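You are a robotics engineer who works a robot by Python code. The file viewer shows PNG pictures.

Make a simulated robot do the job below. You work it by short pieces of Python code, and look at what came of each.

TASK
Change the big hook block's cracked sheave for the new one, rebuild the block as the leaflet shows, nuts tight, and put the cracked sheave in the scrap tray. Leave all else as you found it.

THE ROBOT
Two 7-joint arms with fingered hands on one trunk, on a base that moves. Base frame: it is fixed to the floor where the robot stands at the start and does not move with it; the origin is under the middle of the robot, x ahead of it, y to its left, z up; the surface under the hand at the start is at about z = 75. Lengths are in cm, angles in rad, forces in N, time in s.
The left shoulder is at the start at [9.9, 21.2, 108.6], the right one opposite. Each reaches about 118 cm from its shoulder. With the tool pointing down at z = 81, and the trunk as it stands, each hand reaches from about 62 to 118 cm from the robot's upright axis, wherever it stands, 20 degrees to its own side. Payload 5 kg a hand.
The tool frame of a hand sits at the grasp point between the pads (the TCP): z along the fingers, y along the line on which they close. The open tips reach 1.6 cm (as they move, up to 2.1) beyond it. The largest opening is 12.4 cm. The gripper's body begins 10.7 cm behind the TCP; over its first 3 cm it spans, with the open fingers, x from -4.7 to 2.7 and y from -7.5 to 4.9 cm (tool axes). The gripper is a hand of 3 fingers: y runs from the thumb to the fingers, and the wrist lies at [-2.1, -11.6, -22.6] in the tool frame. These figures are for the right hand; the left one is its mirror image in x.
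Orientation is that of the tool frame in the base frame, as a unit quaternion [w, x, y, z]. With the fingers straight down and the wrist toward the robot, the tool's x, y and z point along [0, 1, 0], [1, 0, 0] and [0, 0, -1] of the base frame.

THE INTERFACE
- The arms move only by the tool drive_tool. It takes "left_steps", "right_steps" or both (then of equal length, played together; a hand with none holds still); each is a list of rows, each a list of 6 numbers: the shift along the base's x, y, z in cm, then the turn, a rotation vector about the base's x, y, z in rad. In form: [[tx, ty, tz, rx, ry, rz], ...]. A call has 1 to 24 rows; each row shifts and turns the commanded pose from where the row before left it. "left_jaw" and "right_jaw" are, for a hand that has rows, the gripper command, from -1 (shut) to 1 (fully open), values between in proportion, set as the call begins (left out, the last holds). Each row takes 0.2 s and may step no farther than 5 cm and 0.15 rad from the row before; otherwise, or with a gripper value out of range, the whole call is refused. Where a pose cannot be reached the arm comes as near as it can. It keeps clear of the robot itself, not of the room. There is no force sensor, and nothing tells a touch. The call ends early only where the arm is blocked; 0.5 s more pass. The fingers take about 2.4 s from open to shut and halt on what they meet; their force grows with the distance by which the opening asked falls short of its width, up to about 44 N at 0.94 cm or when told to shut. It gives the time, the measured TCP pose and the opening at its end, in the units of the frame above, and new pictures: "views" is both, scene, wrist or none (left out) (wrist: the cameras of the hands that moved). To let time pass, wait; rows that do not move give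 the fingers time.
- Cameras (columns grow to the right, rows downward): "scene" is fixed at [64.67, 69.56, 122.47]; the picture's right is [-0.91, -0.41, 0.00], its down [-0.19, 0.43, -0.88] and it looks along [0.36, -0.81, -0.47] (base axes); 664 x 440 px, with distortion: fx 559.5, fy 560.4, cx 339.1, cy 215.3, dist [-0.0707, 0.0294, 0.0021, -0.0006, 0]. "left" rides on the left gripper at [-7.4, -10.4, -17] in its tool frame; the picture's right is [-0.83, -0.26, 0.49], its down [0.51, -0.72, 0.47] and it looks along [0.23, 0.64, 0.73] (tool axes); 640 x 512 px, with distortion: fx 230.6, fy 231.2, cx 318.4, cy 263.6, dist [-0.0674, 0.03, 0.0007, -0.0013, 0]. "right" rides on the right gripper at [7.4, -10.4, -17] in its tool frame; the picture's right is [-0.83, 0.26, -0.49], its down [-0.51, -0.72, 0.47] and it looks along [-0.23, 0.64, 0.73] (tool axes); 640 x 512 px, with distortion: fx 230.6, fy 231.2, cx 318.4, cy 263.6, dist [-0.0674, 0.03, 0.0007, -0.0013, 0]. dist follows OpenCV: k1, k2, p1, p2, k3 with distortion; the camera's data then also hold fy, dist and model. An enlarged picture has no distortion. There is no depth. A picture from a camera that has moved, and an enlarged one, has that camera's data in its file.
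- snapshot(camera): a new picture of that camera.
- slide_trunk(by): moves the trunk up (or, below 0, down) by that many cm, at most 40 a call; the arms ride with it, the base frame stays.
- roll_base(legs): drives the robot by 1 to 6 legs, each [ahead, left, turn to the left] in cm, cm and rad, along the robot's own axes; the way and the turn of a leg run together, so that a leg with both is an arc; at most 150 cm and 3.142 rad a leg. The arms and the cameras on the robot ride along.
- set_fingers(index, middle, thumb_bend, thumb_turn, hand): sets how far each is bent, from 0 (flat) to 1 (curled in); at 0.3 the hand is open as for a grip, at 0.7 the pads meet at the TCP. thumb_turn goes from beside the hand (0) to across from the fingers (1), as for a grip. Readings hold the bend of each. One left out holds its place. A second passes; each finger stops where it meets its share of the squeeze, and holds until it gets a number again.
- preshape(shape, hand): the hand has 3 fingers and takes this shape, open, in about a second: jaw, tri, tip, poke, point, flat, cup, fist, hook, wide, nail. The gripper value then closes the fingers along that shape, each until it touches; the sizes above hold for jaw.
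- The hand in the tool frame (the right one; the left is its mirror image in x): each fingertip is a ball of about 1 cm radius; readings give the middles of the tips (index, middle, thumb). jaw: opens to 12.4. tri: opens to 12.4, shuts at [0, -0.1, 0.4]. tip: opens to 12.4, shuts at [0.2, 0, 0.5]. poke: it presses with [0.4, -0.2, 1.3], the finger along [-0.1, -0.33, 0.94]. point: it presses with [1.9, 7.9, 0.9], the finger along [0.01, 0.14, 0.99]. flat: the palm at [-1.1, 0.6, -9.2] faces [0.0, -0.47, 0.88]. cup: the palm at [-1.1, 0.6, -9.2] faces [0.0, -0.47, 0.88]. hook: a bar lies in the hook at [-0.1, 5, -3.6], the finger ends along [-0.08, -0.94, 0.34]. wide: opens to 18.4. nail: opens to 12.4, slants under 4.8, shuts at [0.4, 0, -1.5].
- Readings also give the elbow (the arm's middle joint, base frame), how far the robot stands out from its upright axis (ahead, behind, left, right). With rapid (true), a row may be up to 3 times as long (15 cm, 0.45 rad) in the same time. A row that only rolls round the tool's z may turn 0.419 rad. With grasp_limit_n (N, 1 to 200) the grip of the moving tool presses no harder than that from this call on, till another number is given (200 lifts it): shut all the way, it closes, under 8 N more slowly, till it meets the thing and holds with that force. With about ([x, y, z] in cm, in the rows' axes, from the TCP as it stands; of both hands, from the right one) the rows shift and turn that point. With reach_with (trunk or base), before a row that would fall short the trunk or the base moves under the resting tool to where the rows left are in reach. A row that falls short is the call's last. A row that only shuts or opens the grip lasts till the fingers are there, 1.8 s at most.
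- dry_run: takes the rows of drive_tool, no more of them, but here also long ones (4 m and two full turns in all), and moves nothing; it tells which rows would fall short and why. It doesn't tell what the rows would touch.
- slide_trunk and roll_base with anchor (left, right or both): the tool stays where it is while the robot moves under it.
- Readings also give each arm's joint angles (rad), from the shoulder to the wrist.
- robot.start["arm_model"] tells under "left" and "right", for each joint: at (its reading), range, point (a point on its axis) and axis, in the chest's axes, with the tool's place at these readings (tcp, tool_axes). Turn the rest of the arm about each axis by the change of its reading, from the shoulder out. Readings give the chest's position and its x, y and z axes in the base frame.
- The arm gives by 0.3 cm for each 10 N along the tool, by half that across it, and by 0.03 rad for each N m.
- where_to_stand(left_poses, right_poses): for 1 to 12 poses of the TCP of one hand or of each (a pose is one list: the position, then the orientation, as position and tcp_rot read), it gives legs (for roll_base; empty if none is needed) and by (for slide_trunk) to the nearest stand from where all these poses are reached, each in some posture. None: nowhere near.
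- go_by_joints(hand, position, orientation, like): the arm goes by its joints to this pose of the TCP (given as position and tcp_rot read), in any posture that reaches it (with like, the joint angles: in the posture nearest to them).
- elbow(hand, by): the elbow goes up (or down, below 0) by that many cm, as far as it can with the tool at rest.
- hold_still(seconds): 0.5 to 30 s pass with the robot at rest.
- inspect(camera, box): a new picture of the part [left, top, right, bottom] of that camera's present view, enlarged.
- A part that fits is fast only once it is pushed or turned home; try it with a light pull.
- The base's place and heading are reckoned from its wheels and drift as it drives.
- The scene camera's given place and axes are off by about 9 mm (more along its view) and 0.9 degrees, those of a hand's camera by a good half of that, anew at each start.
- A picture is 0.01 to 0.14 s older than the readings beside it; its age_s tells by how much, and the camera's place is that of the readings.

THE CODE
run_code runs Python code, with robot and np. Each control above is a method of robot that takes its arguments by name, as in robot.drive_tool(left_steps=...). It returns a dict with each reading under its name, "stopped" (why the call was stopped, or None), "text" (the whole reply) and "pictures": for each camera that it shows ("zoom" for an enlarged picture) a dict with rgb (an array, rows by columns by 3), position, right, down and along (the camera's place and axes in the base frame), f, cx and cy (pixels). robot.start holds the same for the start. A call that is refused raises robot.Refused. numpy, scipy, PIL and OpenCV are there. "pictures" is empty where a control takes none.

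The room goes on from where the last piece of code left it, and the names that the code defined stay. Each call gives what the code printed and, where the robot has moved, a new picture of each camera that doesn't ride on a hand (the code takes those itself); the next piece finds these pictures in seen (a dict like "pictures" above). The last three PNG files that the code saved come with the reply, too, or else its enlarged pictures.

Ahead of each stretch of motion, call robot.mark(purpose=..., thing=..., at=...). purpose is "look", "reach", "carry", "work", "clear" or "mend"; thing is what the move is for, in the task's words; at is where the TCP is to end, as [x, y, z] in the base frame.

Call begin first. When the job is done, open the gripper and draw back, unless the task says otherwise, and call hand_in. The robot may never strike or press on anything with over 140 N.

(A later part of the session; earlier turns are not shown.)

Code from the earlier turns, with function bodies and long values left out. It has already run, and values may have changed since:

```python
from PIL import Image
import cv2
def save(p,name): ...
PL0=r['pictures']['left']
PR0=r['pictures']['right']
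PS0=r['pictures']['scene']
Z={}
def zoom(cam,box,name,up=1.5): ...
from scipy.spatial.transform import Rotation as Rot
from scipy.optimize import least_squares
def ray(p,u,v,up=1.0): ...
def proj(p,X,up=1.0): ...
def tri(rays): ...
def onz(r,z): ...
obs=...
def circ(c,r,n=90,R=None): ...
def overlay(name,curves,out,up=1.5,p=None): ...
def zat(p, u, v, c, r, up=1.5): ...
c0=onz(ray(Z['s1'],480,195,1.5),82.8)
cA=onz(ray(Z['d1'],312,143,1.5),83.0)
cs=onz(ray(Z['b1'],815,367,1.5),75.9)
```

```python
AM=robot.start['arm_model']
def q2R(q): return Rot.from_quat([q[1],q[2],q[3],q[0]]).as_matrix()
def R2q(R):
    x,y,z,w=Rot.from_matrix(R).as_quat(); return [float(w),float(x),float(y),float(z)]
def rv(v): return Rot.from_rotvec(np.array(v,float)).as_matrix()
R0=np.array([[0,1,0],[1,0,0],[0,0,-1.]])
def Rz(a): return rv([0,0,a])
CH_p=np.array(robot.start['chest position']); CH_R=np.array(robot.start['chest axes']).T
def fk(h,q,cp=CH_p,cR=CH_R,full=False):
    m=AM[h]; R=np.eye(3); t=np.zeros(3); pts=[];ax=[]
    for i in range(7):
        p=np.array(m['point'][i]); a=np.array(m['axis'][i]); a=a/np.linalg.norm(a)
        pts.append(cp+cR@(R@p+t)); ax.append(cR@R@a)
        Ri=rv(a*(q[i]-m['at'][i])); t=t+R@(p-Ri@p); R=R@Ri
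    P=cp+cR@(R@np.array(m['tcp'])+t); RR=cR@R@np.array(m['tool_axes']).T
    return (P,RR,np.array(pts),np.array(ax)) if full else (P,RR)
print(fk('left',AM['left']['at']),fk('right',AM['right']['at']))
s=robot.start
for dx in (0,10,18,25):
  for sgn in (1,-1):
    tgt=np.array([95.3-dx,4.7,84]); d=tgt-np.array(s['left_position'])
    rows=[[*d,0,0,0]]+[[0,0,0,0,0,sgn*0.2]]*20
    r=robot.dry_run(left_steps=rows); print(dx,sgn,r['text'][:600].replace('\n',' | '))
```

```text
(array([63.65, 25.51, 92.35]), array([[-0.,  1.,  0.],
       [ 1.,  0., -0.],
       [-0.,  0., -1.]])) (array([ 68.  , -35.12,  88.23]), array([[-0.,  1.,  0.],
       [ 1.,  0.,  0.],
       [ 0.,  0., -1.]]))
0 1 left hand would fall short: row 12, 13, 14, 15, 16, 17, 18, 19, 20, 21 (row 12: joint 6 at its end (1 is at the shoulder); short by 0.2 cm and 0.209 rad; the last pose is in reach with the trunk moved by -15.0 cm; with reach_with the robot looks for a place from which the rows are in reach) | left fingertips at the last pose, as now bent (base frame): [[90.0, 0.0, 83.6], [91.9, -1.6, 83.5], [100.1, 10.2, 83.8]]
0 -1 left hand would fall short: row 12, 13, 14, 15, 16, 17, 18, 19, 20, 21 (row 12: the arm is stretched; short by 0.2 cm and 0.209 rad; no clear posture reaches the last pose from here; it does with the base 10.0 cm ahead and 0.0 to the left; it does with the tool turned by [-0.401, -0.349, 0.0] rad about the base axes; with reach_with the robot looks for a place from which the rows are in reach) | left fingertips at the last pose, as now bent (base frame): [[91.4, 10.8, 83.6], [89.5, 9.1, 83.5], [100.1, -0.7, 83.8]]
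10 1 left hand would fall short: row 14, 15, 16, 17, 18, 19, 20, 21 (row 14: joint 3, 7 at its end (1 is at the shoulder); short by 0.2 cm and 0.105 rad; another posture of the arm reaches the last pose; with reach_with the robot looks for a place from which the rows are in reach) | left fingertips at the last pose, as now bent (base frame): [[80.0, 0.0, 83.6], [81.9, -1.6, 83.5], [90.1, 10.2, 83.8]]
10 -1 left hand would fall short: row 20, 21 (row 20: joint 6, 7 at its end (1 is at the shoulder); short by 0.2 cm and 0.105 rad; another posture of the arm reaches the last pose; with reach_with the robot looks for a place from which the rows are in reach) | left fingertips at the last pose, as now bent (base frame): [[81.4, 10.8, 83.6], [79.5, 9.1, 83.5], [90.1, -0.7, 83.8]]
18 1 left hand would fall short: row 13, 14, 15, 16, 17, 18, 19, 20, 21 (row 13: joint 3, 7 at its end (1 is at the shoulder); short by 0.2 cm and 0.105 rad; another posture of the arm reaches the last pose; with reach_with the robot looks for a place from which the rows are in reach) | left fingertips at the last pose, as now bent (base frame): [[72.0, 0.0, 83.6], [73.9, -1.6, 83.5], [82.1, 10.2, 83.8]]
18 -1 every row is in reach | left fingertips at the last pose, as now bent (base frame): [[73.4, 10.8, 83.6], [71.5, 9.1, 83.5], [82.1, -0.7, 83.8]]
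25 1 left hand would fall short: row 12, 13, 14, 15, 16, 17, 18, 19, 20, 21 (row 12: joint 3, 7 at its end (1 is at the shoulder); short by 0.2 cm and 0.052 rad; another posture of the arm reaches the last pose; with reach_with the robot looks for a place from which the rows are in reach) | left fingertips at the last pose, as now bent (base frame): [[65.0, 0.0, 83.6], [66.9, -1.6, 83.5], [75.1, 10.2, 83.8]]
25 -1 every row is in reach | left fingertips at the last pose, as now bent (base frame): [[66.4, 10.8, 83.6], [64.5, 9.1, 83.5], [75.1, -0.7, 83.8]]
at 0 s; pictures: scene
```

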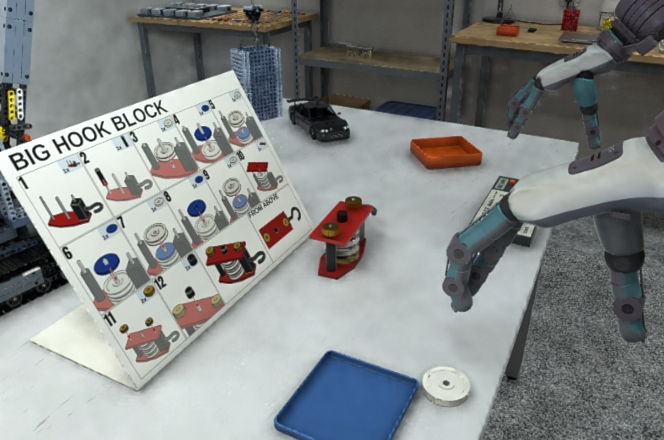

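```python
def rows_to(P0,Ra,P1,Rb):
    return [[*(np.array(P1)-np.array(P0)),*Rot.from_matrix(Rb@Ra.T).as_rotvec()]]
def short(t): 
    return t.split('\n')[0][:330]
for dx in (0,6,10):
  for sgn in (1,-1):
    tgt=np.array([95.7-dx,-4.9,83]); d=tgt-np.array(s['left_position'])
    rows=[[*d,0,0,0]]+[[0,0,0,0,0,sgn*0.2]]*20
    r=robot.dry_run(left_steps=rows); print(dx,sgn,short(r['text'])[:200])
for dx in (0,6,10):
  for th in (0.8,1.05):
    r=robot.dry_run(right_steps=rows_to(s['right_position'],R0,[95.9-dx,-10.5,78],rv([th,0,0])@R0)); print('hold',dx,th,short(r['text']))
  for yaw in (0,0.8):
    r=robot.dry_run(right_steps=rows_to(s['right_position'],R0,[72.8-dx,21.5,76.2],Rz(yaw)@R0)); print('R new',dx,yaw,short(r['text']))
  r=robot.dry_run(left_steps=rows_to(s['left_position'],R0,[72.8-dx,21.5,76.2],R0)); print('L new',dx,short(r['text']))
  r=robot.dry_run(left_steps=rows_to(s['left_position'],R0,[91-dx,-48,77],Rz(-0.8)@R0)); print('L scrap',dx,short(r['text']))
```

```text
0 1 left hand would fall short: row 10, 11, 12, 13, 14, 15, 16, 17, 18, 19, 20, 21 (row 10: the arm is stretched; short by 0.1 cm and 0.192 rad; no clear posture reaches the last pose from here; it does w
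0 -1 left hand would fall short: row 11, 12, 13, 14, 15, 16, 17, 18, 19, 20, 21 (row 11: the arm is stretched; short by 0.0 cm and 0.175 rad; no clear posture reaches the last pose from here; it does with 
6 1 left hand would fall short: row 13, 14, 15, 16, 17, 18, 19, 20, 21 (row 13: joint 3, 6 at its end (1 is at the shoulder); short by 0.2 cm and 0.209 rad; another posture of the arm reaches the last pos
6 -1 left hand would fall short: row 14, 15, 16, 17, 18, 19, 20, 21 (row 14: the arm is stretched; short by 0.1 cm and 0.157 rad; no clear posture reaches the last pose from here; it does with the base 10.
10 1 left hand would fall short: row 14, 15, 16, 17, 18, 19, 20, 21 (row 14: joint 3, 7 at its end (1 is at the shoulder); short by 0.1 cm and 0.105 rad; another posture of the arm reaches the last pose; w
10 -1 left hand would fall short: row 19, 20, 21 (row 19: joint 6, 7 at its end (1 is at the shoulder); short by 0.2 cm and 0.052 rad; another posture of the arm reaches the last pose; with reach_with the r
hold 0 0.8 every row is in reach
hold 0 1.05 every row is in reach
R new 0 0 right hand would fall short: row 1 (row 1: joint 2 at its end (1 is at the shoulder); short by 20.7 cm and 0.0 rad; the last pose is in reach with the trunk moved by 5.0 cm; with reach_with the robot looks for a place from which the rows are in reach)
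R new 0 0.8 right hand would fall short: row 1 (row 1: joint 2 at its end (1 is at the shoulder); short by 15.3 cm and 0.209 rad; another posture of the arm reaches the last pose; with reach_with the robot looks for a place from which the rows are in reach)
L new 0 every row is in reach
L scrap 0 left hand would fall short: row 1 (row 1: joint 2 at its end (1 is at the shoulder); short by 5.4 cm and 0.052 rad; no clear posture reaches the last pose from here; it does with the base 10.0 cm ahead and 0.0 to the left and the trunk moved by -15.0; with reach_with the robot looks for a place from which the rows are in reach)
hold 6 0.8 every row is in reach
hold 6 1.05 every row is in reach
R new 6 0 right hand would fall short: row 1 (row 1: joint 2 at its end (1 is at the shoulder); short by 20.1 cm and 0.0 rad; another posture of the arm reaches the last pose; with reach_with the robot looks for a place from which the rows are in reach)
R new 6 0.8 right hand would fall short: row 1 (row 1: joint 2 at its end (1 is at the shoulder); short by 14.2 cm and 0.209 rad; another posture of the arm reaches the last pose; with reach_with the robot looks for a place from which the rows are in reach)
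L new 6 every row is in reach
L scrap 6 left hand would fall short: row 1 (row 1: the arm would meet the other arm; short by 10.1 cm and 0.105 rad; the last pose is in reach with the trunk moved by -10.0 cm; with reach_with the robot looks for a place from which the rows are in reach)
hold 10 0.8 every row is in reach
hold 10 1.05 every row is in reach
R new 10 0 right hand would fall short: row 1 (row 1: joint 2 at its end (1 is at the shoulder); short by 20.0 cm and 0.0 rad; another posture of the arm reaches the last pose; with reach_with the robot looks for a place from which the rows are in reach)
R new 10 0.8 right hand would fall short: row 1 (row 1: joint 2 at its end (1 is at the shoulder); short by 13.8 cm and 0.192 rad; another posture of the arm reaches the last pose; with reach_with the robot looks for a place from which the rows are in reach)
L new 10 every row is in reach
L scrap 10 left hand would fall short: row 1 (row 1: the arm would meet the other arm; short by 12.7 cm and 0.14 rad; the last pose is in reach with the trunk moved by -15.0 cm; with reach_with the robot looks for a place from which the rows are in reach)
at 0 s; pictures: scene
```

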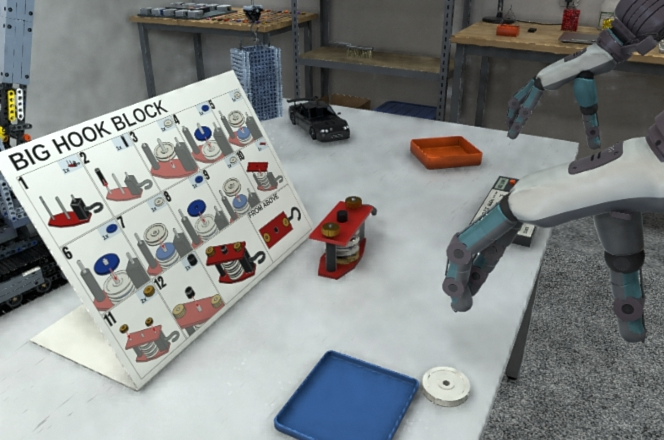

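```python
def rect(p,z,xr,yr,s=50,grid=1):
    xs=np.arange(xr[1],xr[0],-1/s); ys=np.arange(yr[1],yr[0],-1/s)
    Y,X=np.meshgrid(ys,xs); P=np.stack([X.ravel(),Y.ravel(),np.full(X.size,z)],1)
    uv=proj(p,P).reshape(X.shape+(2,)).astype(np.float32)
    im=cv2.remap(p['rgb'],uv[...,0],uv[...,1],cv2.INTER_CUBIC)
    if grid:
        for x in np.arange(np.ceil(xr[0]/grid)*grid,xr[1],grid):
            v=int((xr[1]-x)*s); cv2.line(im,(0,v),(im.shape[1],v),(0,255,0),1); cv2.putText(im,'%g'%x,(2,v-2),0,0.4,(255,255,0),1)
        for y in np.arange(np.ceil(yr[0]/grid)*grid,yr[1],grid):
            u=int((yr[1]-y)*s); cv2.line(im,(u,0),(u,im.shape[0]),(0,255,0),1); cv2.putText(im,'%g'%y,(u+2,12),0,0.4,(255,255,0),1)
    return im
a=rect(Z['c1'],77.7,(92,100),(-14,-4));b=rect(Z['c2'],77.7,(92,100),(-14,-4))
Image.fromarray(np.hstack([a,b])).save('o1.png')
zoom('right',[320,215,440,311],'e1',1)
```

```text
at 0 s; pictures: o1.png, e1.png
```

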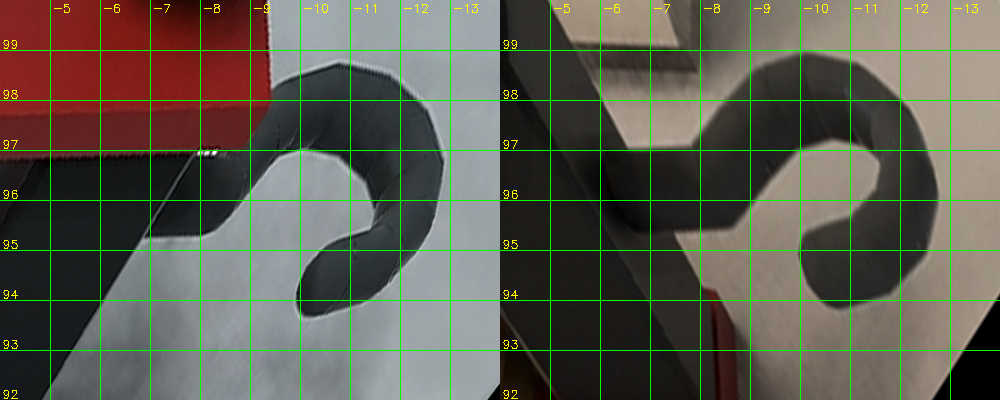

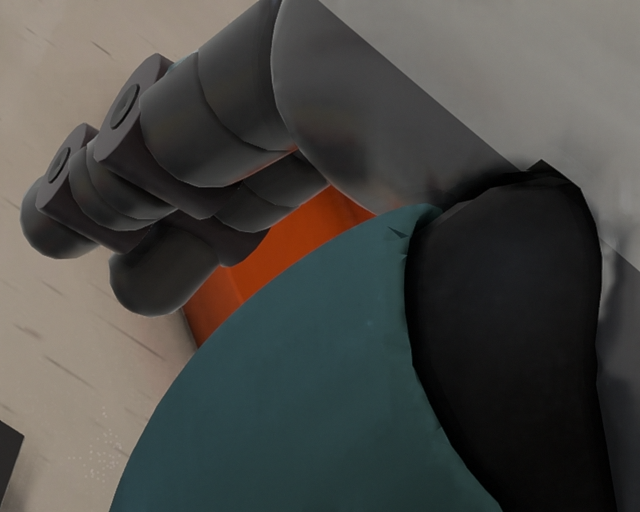

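```python
robot.mark(purpose='reach',thing='big hook block',at=[96.3,-11.2,78.4])
r=robot.roll_base(legs=[[8,0,0]]); print(r['text'])
r=robot.preshape(shape='tip',hand='right'); print(r['text'])
ST=r
zoom('right',[40,10,200,138],'f1');zoom('left',[390,95,520,199],'f2')
r=robot.snapshot(camera='right'); PR1=r['pictures']['right']; save(PR1,'r1.png')
```

```text
t: 1.7
left_position: [71.76, 25.61, 92.42]
left_tcp_rot: [0.0, 0.707, 0.707, -0.001]
left_grip_width: 12.36
left_shape: jaw
left_bend: [0.3, 0.3, 0.3, 0.97]
left_fingertips: [[-0.86, 7.11, 0.46], [1.64, 7.14, 0.53], [0.03, -7.22, 0.22]]
left_joint angles: [1.384, 0.899, -0.401, 2.325, 0.908, -1.848, 0.834]
left_elbow: [41.18, 57.76, 88.45]
right_position: [75.91, -35.13, 88.27]
right_tcp_rot: [0.0, 0.707, 0.707, 0.0]
right_grip_width: 12.37
right_shape: jaw
right_bend: [0.3, 0.3, 0.3, 0.97]
right_fingertips: [[0.88, 7.05, 0.35], [-1.62, 7.11, 0.6], [0.04, -7.25, 0.19]]
right_joint angles: [0.122, 2.072, 0.339, 2.171, 1.183, -0.761, 1.141]
right_elbow: [32.31, -62.64, 127.84]
trunk travel left (down, up): [-27.5, 28.8]
robot x, y, heading: [7.42, -0.12, 0.0]
stands out: [77.7, 29.8, 67.2, 72.3]
chest position: [16.07, -0.02, 109.84]
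chest axes: [[0.8078, 0.0, -0.5895], [0.0, 1.0, 0.0], [0.5895, 0.0, 0.8078]]
t: 2.6
left_position: [71.81, 25.53, 92.42]
left_tcp_rot: [0.0, 0.707, 0.707, -0.001]
left_grip_width: 12.36
left_shape: jaw
left_bend: [0.3, 0.3, 0.3, 0.97]
left_fingertips: [[-0.86, 7.11, 0.46], [1.64, 7.14, 0.53], [0.03, -7.22, 0.22]]
left_joint angles: [1.384, 0.899, -0.401, 2.325, 0.908, -1.848, 0.834]
left_elbow: [41.18, 57.76, 88.45]
right_position: [76.24, -35.05, 88.22]
right_tcp_rot: [0.0, 0.707, 0.707, 0.0]
right_grip_width: 11.58
right_shape: tip
right_bend: [0.31, 0.92, 0.3, 0.97]
right_fingertips: [[0.13, 7.02, 0.29], [-1.26, -0.46, -5.45], [0.04, -7.25, 0.19]]
right_joint angles: [0.122, 2.07, 0.339, 2.171, 1.183, -0.761, 1.141]
right_elbow: [32.31, -62.64, 127.84]
trunk travel left (down, up): [-27.5, 28.8]
robot x, y, heading: [7.44, -0.13, 0.0]
stands out: [76.4, 29.7, 67.2, 72.3]
chest position: [16.22, 0.01, 109.94]
chest axes: [[0.8074, 0.0, -0.59], [0.0, 1.0, 0.0], [0.59, 0.0, 0.8074]]
at 4 s; pictures: scene, f1.png, f2.png, r1.png
```

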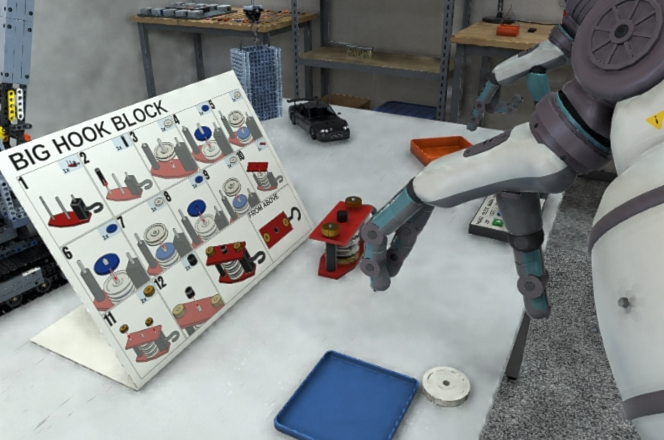

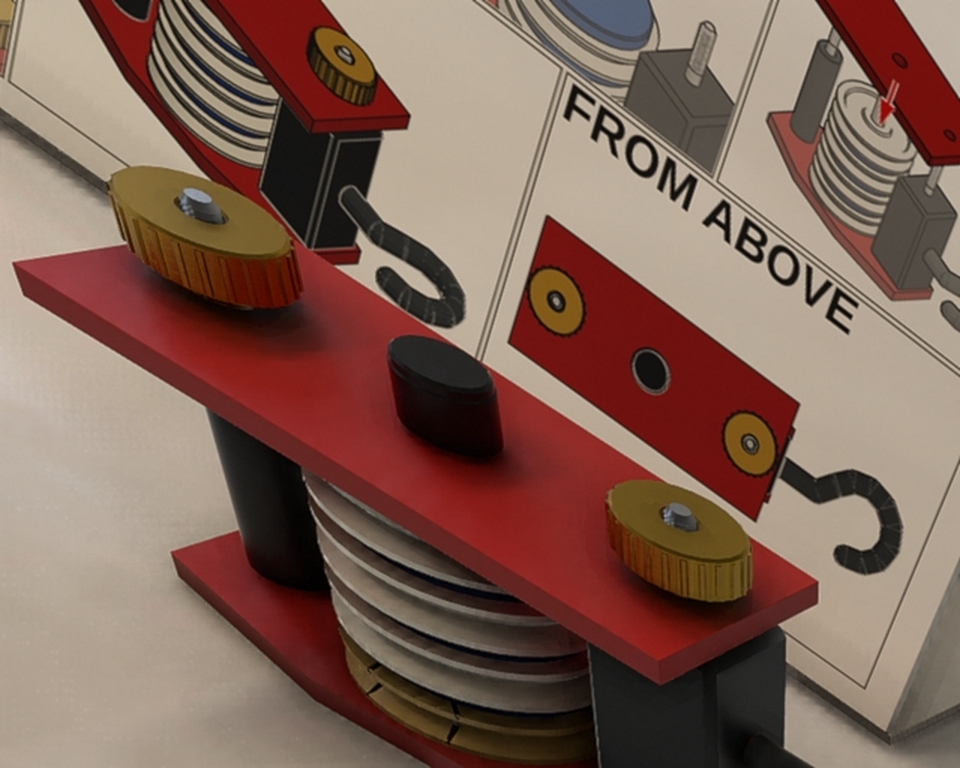

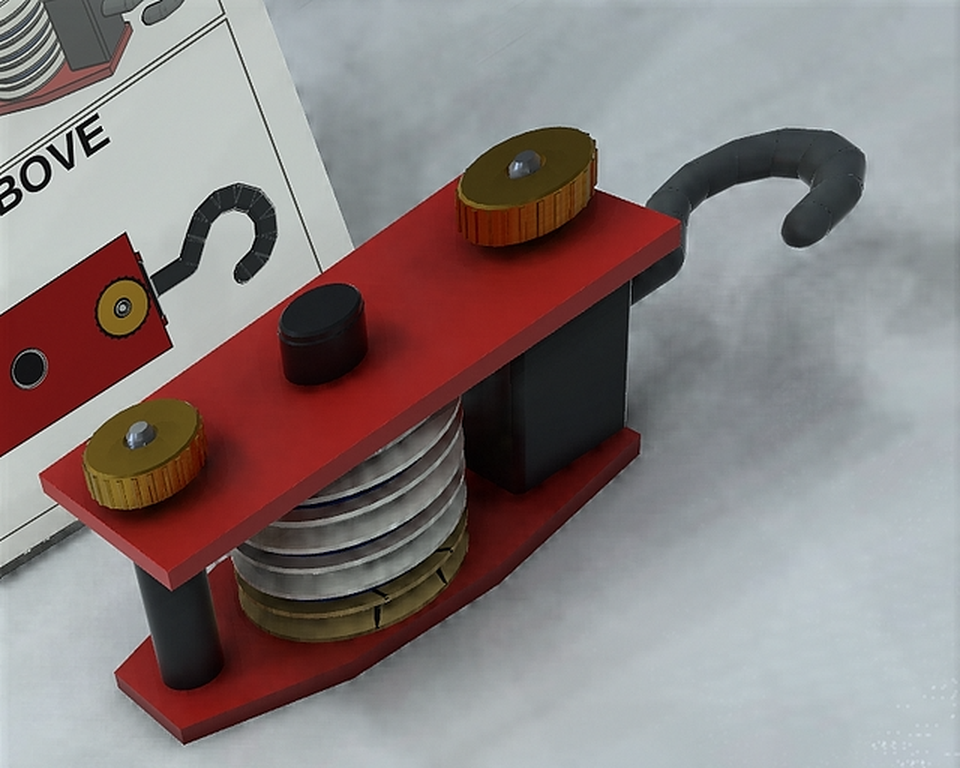

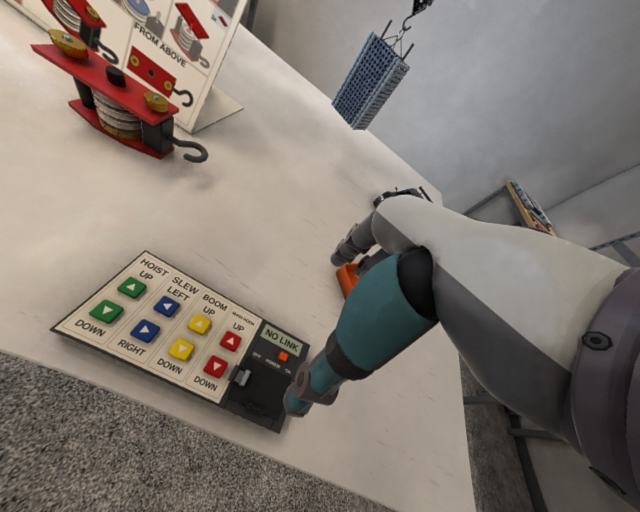

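```python
obs2={'studA':{'f1':(198,196),'f2':(139,428)},'studB':{'f1':(679,509),'f2':(524,155)},'cap':{'f1':(441,362),'f2':(320,310)},
'tAn':{'f1':(13,261),'f2':(169,573)},'tBn':{'f1':(660,661),'f2':(680,220)},'bAn_t':{'f1':(171,552),'f2':(183,728)}}
for k,v in obs2.items():
    X,e=tri([ray(Z[n],*uv,1.5) for n,uv in v.items()]); print(k,X,np.round(e,2))
CMD={'left':[np.array([71.78,25.55,92.4]),R0.copy()],'right':[np.array([76.1,-35.07,88.25]),R0.copy()]}
RH=rv([1.05,0,0])@R0
print(RH)
rows=rows_to(CMD['right'][0],R0,[96.3,-16,81.5],RH)+[[0,4.8,-3.1,0,0,0]]
lrows=rows_to(CMD['left'][0],R0,[95.3,0.2,88],R0)+[[0,0,-6,0,0,0]]
print(robot.dry_run(right_steps=rows,left_steps=lrows)['text'])
```

```text
studA [95.39  4.88 83.05] [0.01 0.01]
studB [95.92 -4.79 82.96] [0. 0.]
cap [95.64  0.26 82.8 ] [0.02 0.02]
tAn [92.42  6.16 81.37] [0. 0.]
tBn [93.12 -6.33 81.26] [0.01 0.01]
bAn_t [93.73  6.22 75.16] [0.05 0.05]
[[ 0.    1.    0.  ]
 [ 0.5   0.    0.87]
 [ 0.87  0.   -0.5 ]]
every row is in reach
left fingertips at the last pose, as now bent (base frame): [[102.4, -0.7, 81.6], [102.4, 1.8, 81.5], [88.1, 0.2, 81.8]]
right fingertips at the last pose, as now bent (base frame): [[103.3, -10.8, 78.4], [95.9, -16.7, 80.1], [89.1, -11.0, 78.3]]
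at 6 s; pictures: scene
```

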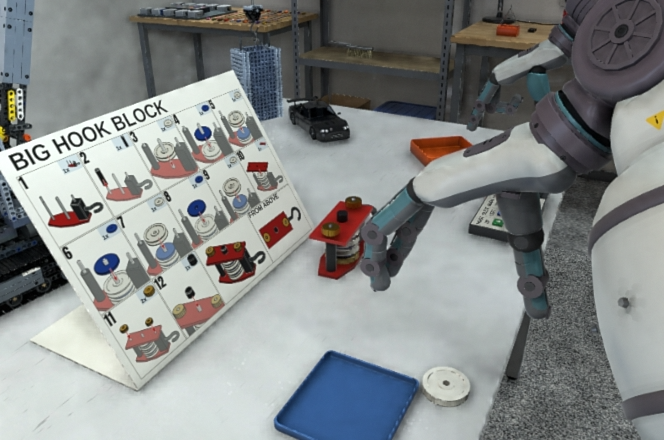

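```python
from scipy.spatial.transform import Slerp
def jaw(w): return float(np.clip(w/6.2-1,-1,1))
def path(h,wps,n=None,vmax=3.5,wmax=0.12,ease=True,rnd=0.0):
    # wps: list of (P,R); returns poses sampled along the polyline (corners rounded by rnd)
    Ps=[CMD[h][0]]+[np.array(w[0],float) for w in wps]; Rs=[CMD[h][1]]+[w[1] for w in wps]
    L=[max(np.linalg.norm(Ps[i+1]-Ps[i])/vmax,Rot.from_matrix(Rs[i+1]@Rs[i].T).magnitude()/wmax,1e-6) for i in range(len(wps))]
    S=np.concatenate([[0],np.cumsum(L)]); sl=Slerp(S,Rot.from_matrix(Rs))
    if n is None: n=max(1,int(np.ceil(S[-1]*(1.15 if ease else 1)-1e-6)))
    t=np.arange(1,n+1)/n
    if ease: t=0.8*t+0.2*(0.5-0.5*np.cos(np.pi*t))
    ss=np.clip(t*S[-1],0,S[-1]); Ps=np.array(Ps)
    f=lambda x: np.array([np.interp(x,S,Ps[:,k]) for k in range(3)])
    out=[]
    for x in ss:
        w=min(rnd,x,S[-1]-x)
        P=np.mean([f(y) for y in np.linspace(x-w,x+w,9)],0) if w>0 else f(x)
        out.append((P,sl(x).as_matrix()))
    return out
def torows(h,poses):
    P,R=CMD[h]; rows=[]
    for Pn,Rn in poses:
        rows.append([float(x) for x in (*(Pn-P),*Rot.from_matrix(Rn@R.T).as_rotvec())]); P,R=Pn,Rn
    return rows
LOG=[]
def status(r,hs=('left','right')):
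    for h in hs:
        P=np.array(r[h+'_position']);R=q2R(r[h+'_tcp_rot'])
        print(h,'t',r['t'],'P',P,'dP',P-CMD[h][0],'dR',np.round(Rot.from_matrix(R@CMD[h][1].T).as_rotvec()*1000),'w',r[h+'_grip_width'],'tips',r[h+'_fingertips'])
    if r['stopped']: print('STOPPED',r['stopped'])
def drive(L=None,R=None,lj=None,rj=None,quiet=False,**kw):
    global ST
    n=max(len(L or []),len(R or [])); pl={}
    for h,p in (('left',L),('right',R)):
        if p: pl[h]=list(p)+[p[-1]]*(n-len(p))
    for i in range(0,n,24):
        a=dict(kw)
        for h,p in pl.items(): a[h+'_steps']=torows(h,p[i:i+24])
        if i==0:
            if lj is not None: a['left_jaw']=jaw(lj)
            if rj is not None: a['right_jaw']=jaw(rj)
        r=robot.drive_tool(**a); ST=r
        for h,p in pl.items(): CMD[h]=[p[i:i+24][-1][0].copy(),p[i:i+24][-1][1].copy()]
        LOG.append(({h:(CMD[h][0].copy(),CMD[h][1].copy()) for h in CMD},{k:v for k,v in r.items() if k!='pictures'}))
        if r['stopped']:
            status(r); print(r['text']); raise RuntimeError('stopped')
    if not quiet: status(r,list(pl))
    return r
def here(h,n=1): return [(CMD[h][0].copy(),CMD[h][1].copy())]*n
robot.mark(purpose='reach',thing='hook of the block and its cap',at=[96.4,-15.5,80.6])
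pr=path('right',[([96.4,-15.5,80.6],RH)],n=12); pl_=path('left',[([95.6,0.2,87.5],R0)],n=12)
r=drive(pl_,pr,lj=4.2,rj=7.5,views='wrist'); print(r['text'])
save(r['pictures']['left'],'l1.png');save(r['pictures']['right'],'r1.png')
```

```text
left t 9.9 P [95.74  0.2  87.5 ] dP [0.14 0.   0.  ] dR [-1.  1.  0.] w 4.22 tips [[-0.78, 3.0, 0.49], [1.63, 3.14, 0.47], [-0.02, -3.19, 0.4]]
right t 9.9 P [ 96.56 -15.4   80.49] dP [ 0.16  0.1  -0.11] dR [ 1. -1. -2.] w 7.46 tips [[0.1, 4.77, 0.51], [-1.29, -0.44, -5.61], [-0.02, -4.81, 0.32]]
t: 9.9
left_position: [95.74, 0.2, 87.5]
left_tcp_rot: [0.0, 0.707, 0.707, -0.001]
left_grip_width: 4.22
left_shape: jaw
left_bend: [0.57, 0.56, 0.56, 1.0]
left_fingertips: [[-0.78, 3.0, 0.49], [1.63, 3.14, 0.47], [-0.02, -3.19, 0.4]]
left_joint angles: [1.758, 0.339, -0.897, 1.613, 0.578, -1.663, 0.855]
left_elbow: [60.39, 34.31, 90.86]
right_position: [96.56, -15.4, 80.49]
right_tcp_rot: [-0.354, 0.612, 0.611, 0.355]
right_grip_width: 7.46
right_shape: tip
right_bend: [0.45, 0.93, 0.47, 1.0]
right_fingertips: [[0.1, 4.77, 0.51], [-1.29, -0.44, -5.61], [-0.02, -4.81, 0.32]]
right_joint angles: [-1.131, 2.199, 1.454, 1.541, 2.449, -0.258, 0.173]
right_elbow: [48.24, -57.55, 102.13]
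left joints allow a turn about the tool's z of: [2.618, -2.443]
right joints allow a turn about the tool's z of: [2.094, 0.0]
trunk travel left (down, up): [-27.5, 28.8]
robot x, y, heading: [7.44, -0.12, 0.0]
stands out: [95.5, 29.7, 43.6, 66.1]
chest position: [16.22, 0.0, 109.94]
chest axes: [[0.8074, 0.0, -0.59], [0.0, 1.0, 0.0], [0.59, 0.0, 0.8074]]
at 10 s; pictures: scene, l1.png, r1.png
```

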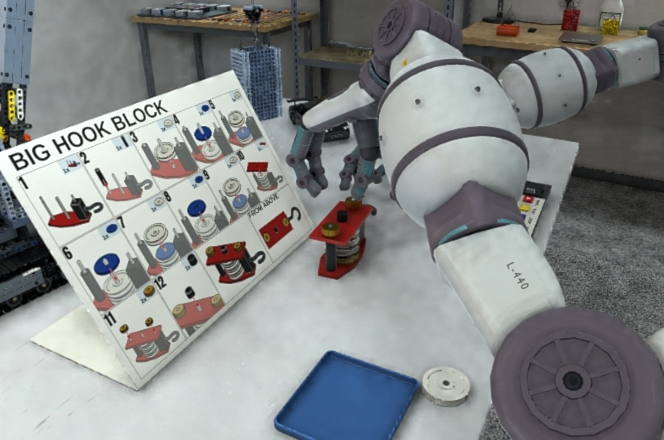

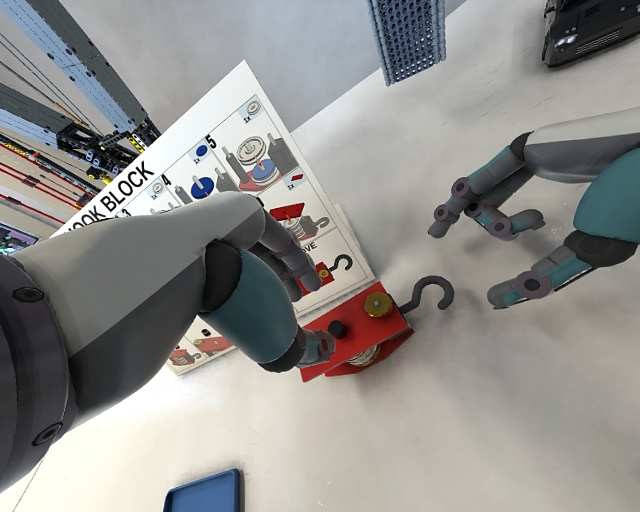

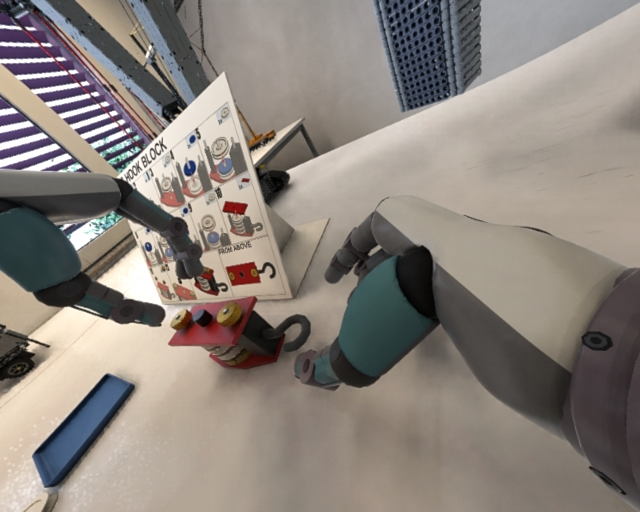

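```python
TP={}  # tool pose (commanded) for each picture
def zoom(cam,box,name,up=1.5):
    r=robot.inspect(camera=cam,box=[int(round(b)) for b in box]); p=r['pictures']['zoom']; p['cam']=cam; Z[name]=p
    if cam!='scene': TP[name]=(CMD[cam][0].copy(),CMD[cam][1].copy(),np.array(ST[cam+'_position']),q2R(ST[cam+'_tcp_rot']))
    im=Image.fromarray(p['rgb'])
    if up!=1: im=im.resize((int(im.width*up),int(im.height*up)),Image.LANCZOS)
    im.save(name+'.png'); return p
zoom('left',[290,255,460,391],'g1');zoom('right',[160,265,320,393],'g2');zoom('scene',[275,150,410,240],'g3')
```

```text
at 10 s; pictures: g1.png, g2.png, g3.png
```

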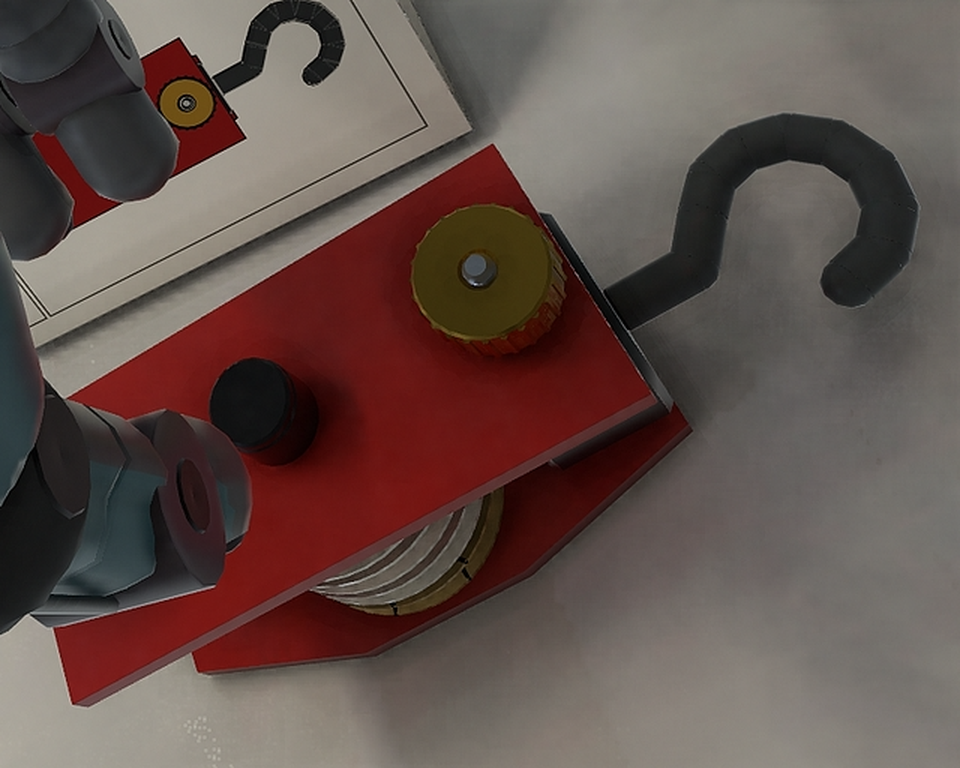

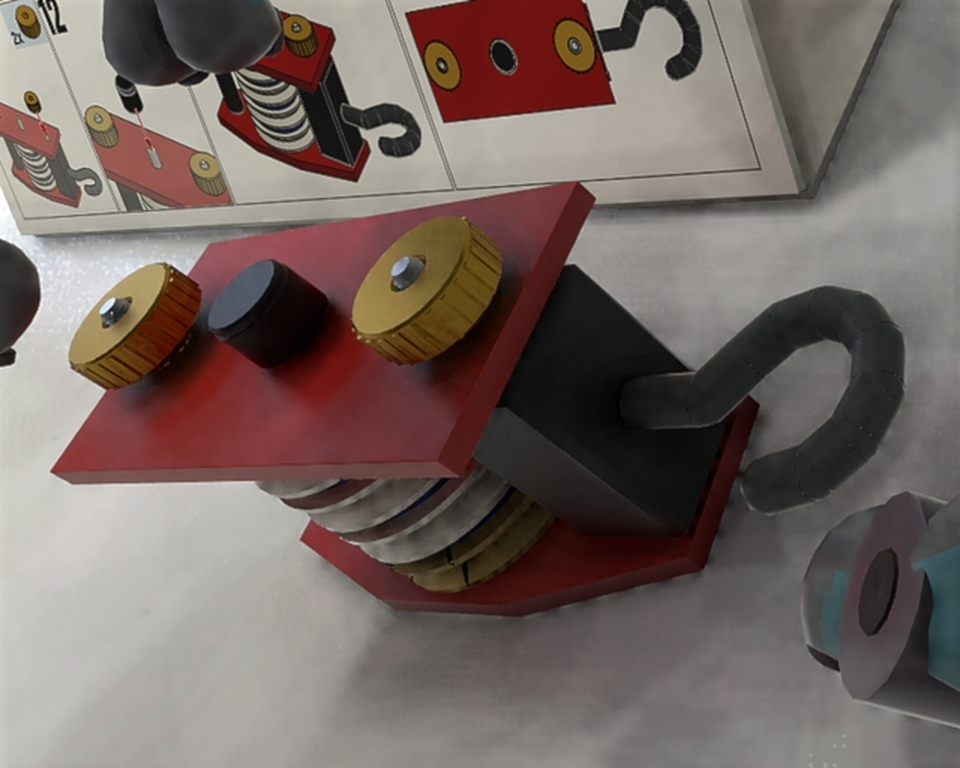

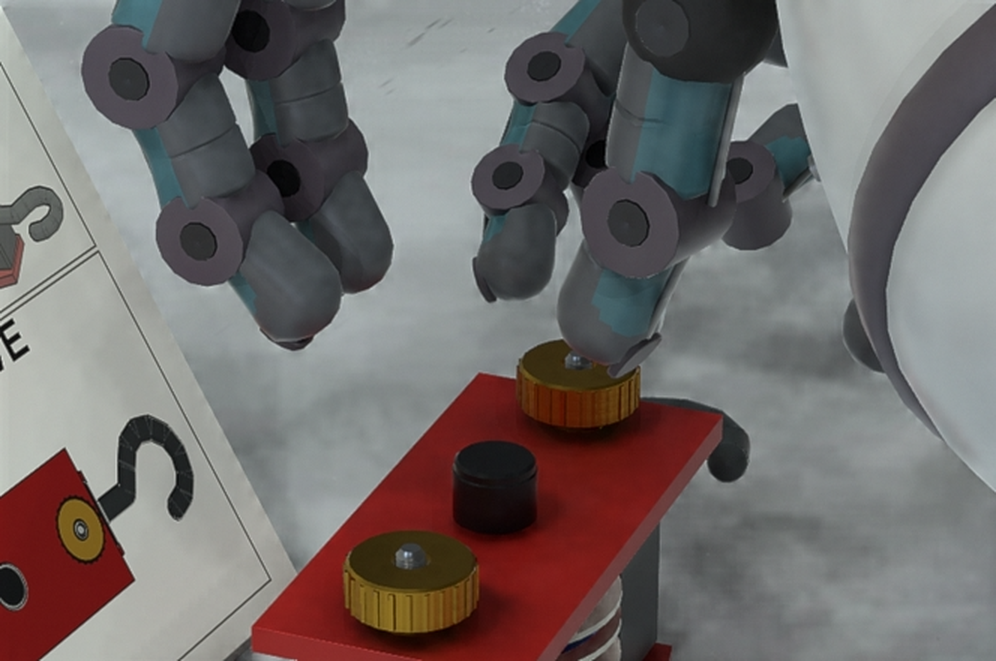

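```python
OB={}
def addobs(d):
    for k,v in d.items():
        for n,uv in v.items(): OB.setdefault(k,{})[n]=uv
addobs({k:v for k,v in obs.items() if k not in('bBn_b','bAn_b','bBn_t')});addobs(obs2)
addobs({'studB':{'g1':(476,267),'g2':(401,267)},'cap':{'g1':(249,403),'g2':(242,295)},'studA':{'g2':(109,308)},
'tBf':{'g1':(493,144),'g2':(579,182),'f1':(818,582)},'tBn':{'g1':(653,394),'g2':(437,461)},'tAn':{'g1':(74,704),'g2':(51,470)},'tAf':{'g2':(211,244),'f2':(39,474)},
'bAn_t':{'g1':(198,671),'g2':(300,537)},
'LF':{'g1':(426,126),'g2':(760,169),'s1':(296,296),'c2':(752,544),'f1':(865,688)},
'LN':{'g1':(186,103),'g2':(574,44),'s1':(141,252),'c1':(165,301),'c2':(659,330),'f1':(750,443),'f2':(123,308)},
'LN2':{'g2':(442,65),'s1':(26,344),'c2':(498,207),'f1':(556,300)}})
for n in ['c1','c3','f2']: Z[n]['cam']='left'
for n in ['c2','f1','d3']: Z[n]['cam']='right'
for n in ['s1','b1','b2','d1','d2']: Z[n]['cam']='scene'
def camR(p): return np.stack([p['right'],p['down'],p['along']],1).astype(float)
# nominal mount from the pictures and readings
MT={}
for n,h in (('g1','left'),('g2','right')):
    P,R=TP[n][2:]; MT[h]=(R.T@(Z[n]['position']-P),R.T@camR(Z[n])); print(h,MT[h])
def corr(p,x,extra=None):
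    R=camR(p); q=dict(p); q['position']=np.array(p['position'])+R@x[:3]; R=R@rv(x[3:6])
    if extra is not None: q['position']=q['position']+extra[:3]; R=rv(extra[3:6])@R
    q['right'],q['down'],q['along']=R.T; return q
CAL={c:np.zeros(6) for c in('left','right','scene')}
PRE={'c1','c2','c3'}
def bundle(verbose=True):
    names=[k for k in OB if len(OB[k])>1]; pics=sorted({n for k in names for n in OB[k] if Z[n]['cam']!='scene'})
    grp={}
    for n in pics: grp[n]=(Z[n]['cam'],tuple(np.round(Z[n]['position'],2)))
    gs=sorted(set(grp.values())); 
    X0=np.array([tri([ray(Z[n],*uv,1.5) for n,uv in OB[k].items()])[0] for k in names])
    cs=['left','right','scene']
    def unpack(x): return dict(zip(cs,x[:18].reshape(3,6))),x[18:21],dict(zip(gs,x[21:21+6*len(gs)].reshape(-1,6))),x[21+6*len(gs):].reshape(-1,3)
    def res(x,det=False):
        C,b,E,X=unpack(x); out=[];cams={}
        for n in {n for k in names for n in OB[k]}:
            p=Z[n]; e=None
            if p['cam']!='scene':
                e=E[grp[n]].copy()
                if n in PRE: e[:2]+=b[:2]+b[2]*np.array([-p['position'][1],p['position'][0]]); e[5]+=b[2]
            cams[n]=corr(p,C[p['cam']],e)
        for k,Xk in zip(names,X):
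            for n,uv in OB[k].items():
                d=proj(cams[n],Xk,1.5)[0]-uv; out+=list(d/1.2)
                if det and np.abs(d).max()>2: print(k,n,d)
        for c in cs:
            sp,sr=(0.55,0.009) if c=='scene' else (0.3,0.005)
            out+=list(C[c][:3]/sp)+list(C[c][3:]/sr)
        out+=list(b/[0.3,0.3,0.004])
        for g in gs: out+=list(E[g][:3]/0.09)+list(E[g][3:]/0.0015)
        return np.array(out)
    x0=np.concatenate([np.zeros(21+6*len(gs)),X0.ravel()])
    sol=least_squares(res,x0,loss='soft_l1',f_scale=2); C,b,E,X=unpack(sol.x); res(sol.x,True)
    cov=np.linalg.inv(sol.jac.T@sol.jac); sd=np.sqrt(np.diag(cov))
    for i,c in enumerate(cs): CAL[c]=C[c]; print(c,C[c][:3],np.round(C[c][3:]*1000,1),'sd',sd[6*i:6*i+3])
    print('base',b,'cost',sol.cost)
    W=dict(zip(names,X))
    if verbose:
        for i,k in enumerate(names): print(k,W[k],sd[21+6*len(gs)+3*i:][:3])
    return W
W=bundle()
```

```text
left (array([ -7.39, -10.41, -17.17]), array([[-0.83,  0.51,  0.23],
       [-0.26, -0.72,  0.64],
       [ 0.49,  0.47,  0.73]]))
right (array([  7.53, -10.39, -17.22]), array([[-0.83, -0.51, -0.23],
       [ 0.26, -0.72,  0.64],
       [-0.49,  0.47,  0.73]]))
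studB s1 [ 0.27 -2.08]
studB f2 [-0.01  2.23]
tBn s1 [0.39 3.06]
LF c2 [-2.31  1.04]
left [ 0.11 -0.12 -0.19] [ 3.   5.7 -4. ] sd [0.16 0.18 0.18]
right [-0.05 -0.23 -0.05] [-0.   1.6  0.3] sd [0.14 0.18 0.18]
scene [ 0.2  -0.2  -0.05] [ 2.7 -0.6  2.8] sd [0.3  0.32 0.31]
base [0.08 0.02 0.  ] cost 28.755017797616027
studA [95.1   4.51 83.46] [0.23 0.15 0.15]
studB [95.54 -5.07 83.46] [0.23 0.14 0.15]
cap [95.3  -0.07 83.27] [0.23 0.15 0.15]
tAn [92.17  5.76 81.82] [0.23 0.15 0.15]
tAf [97.93  6.03 81.82] [0.23 0.16 0.16]
tBn [92.72 -6.6  81.86] [0.23 0.14 0.15]
tBf [98.5  -6.32 81.81] [0.24 0.14 0.15]
bAn_t [93.46  5.81 75.71] [0.23 0.16 0.17]
bAf_t [96.68  6.01 75.71] [0.24 0.17 0.17]
newsh [72.89 21.16 76.08] [0.23 0.19 0.19]
LF [103.15  -4.8   76.22] [0.25 0.15 0.17]
LN [105.24   0.14  79.56] [0.25 0.15 0.16]
LN2 [105.49   5.72  79.56] [0.24 0.16 0.17]
at 10 s; pictures: none, as the robot has not moved
```

```python
def cam(n,mode='mean'):
    p=Z[n]; c=p['cam']
    if c!='scene' and n in TP and mode!='read':
        Pc,Rc,Pm,Rm=TP[n]
        a={'mean':0.5,'cmd':0.0}[mode]
        P=Pc+a*(Pm-Pc); R=rv(a*Rot.from_matrix(Rm@Rc.T).as_rotvec())@Rc
        lp=Rm.T@(np.array(p['position'])-Pm); lR=Rm.T@camR(p)
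        p=dict(p); p['position']=P+R@lp; p['right'],p['down'],p['along']=(R@lR).T
    return corr(p,CAL[c])
def sph(p,c,r):
    d=np.array(c)-p['position']; D=np.linalg.norm(d); d/=D
    a=np.cross(d,[0.3,0.2,1]);a/=np.linalg.norm(a);b=np.cross(d,a)
    return circ(np.array(c)-d*r*r/D,r*np.sqrt(1-r*r/D/D),R=np.stack([a,b,d],1))
def tipsW(h,r=None):
    r=r or ST; return CMD[h][0]+np.array(r[h+'_fingertips'])@CMD[h][1].T
for i,n in enumerate(['g1','g2','g3']):
    p=cam(n,'cmd'); overlay(n,[sph(p,t,1.0) for t in np.vstack([tipsW('left'),tipsW('right')]) if (t-p['position'])@p['along']>3],'o%d.png'%i,p=p)
```

```text
at 10 s; pictures: o0.png, o1.png, o2.png
```

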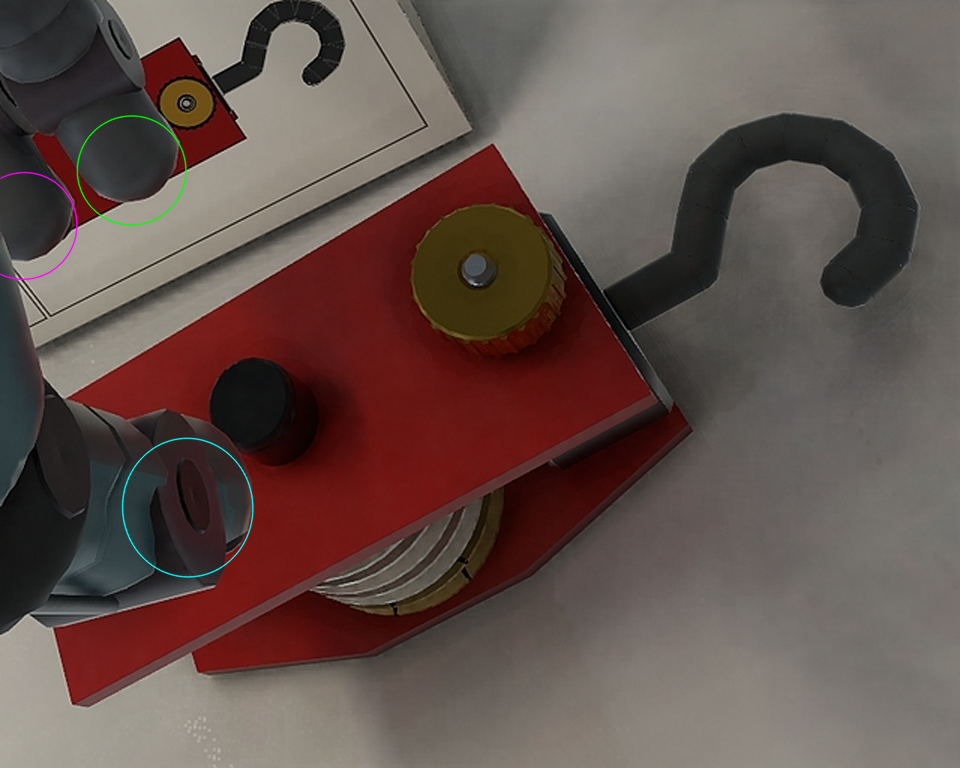

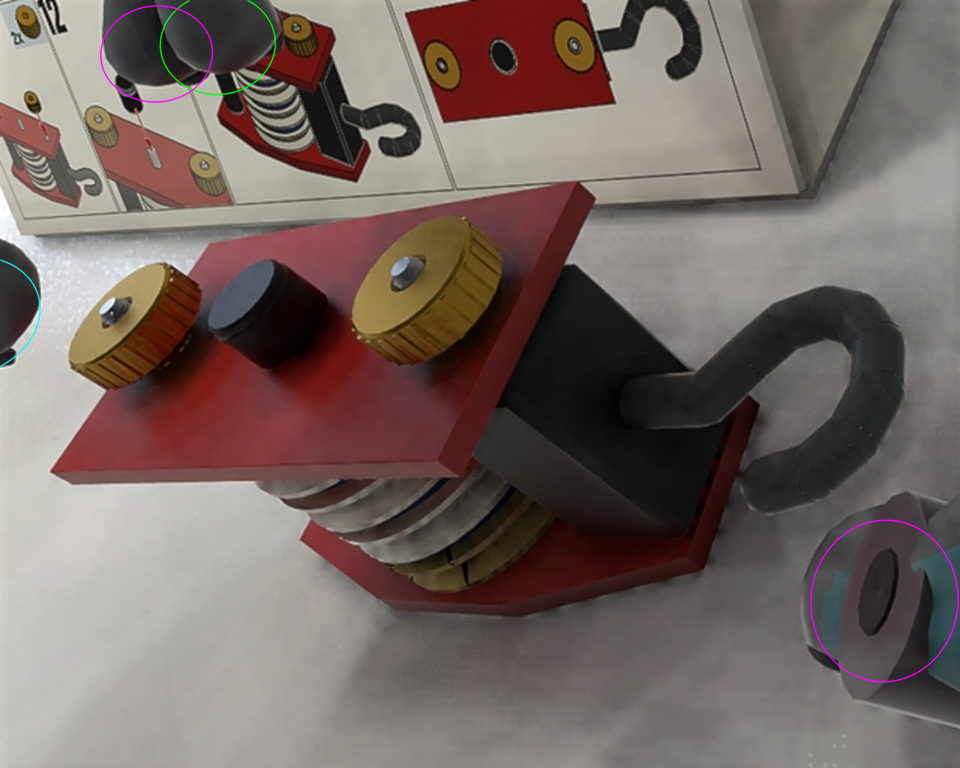

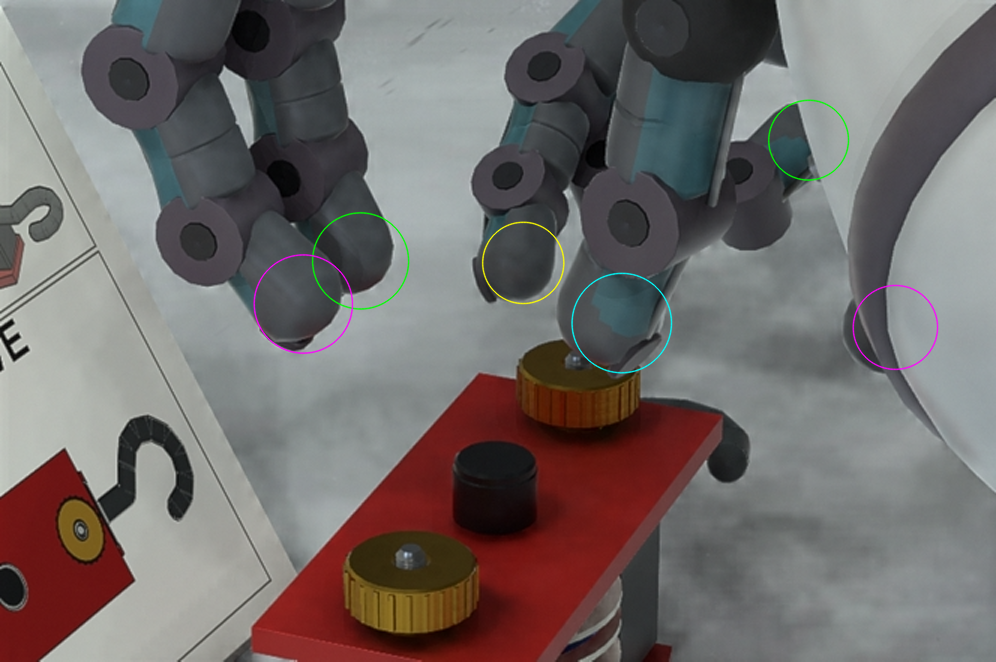

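```python
zoom('left',[270,250,350,314],'h1');zoom('right',[125,235,235,335],'h2');zoom('left',[410,205,530,320],'h3')
```

```text
at 10 s; pictures: h1.png, h2.png, h3.png
```

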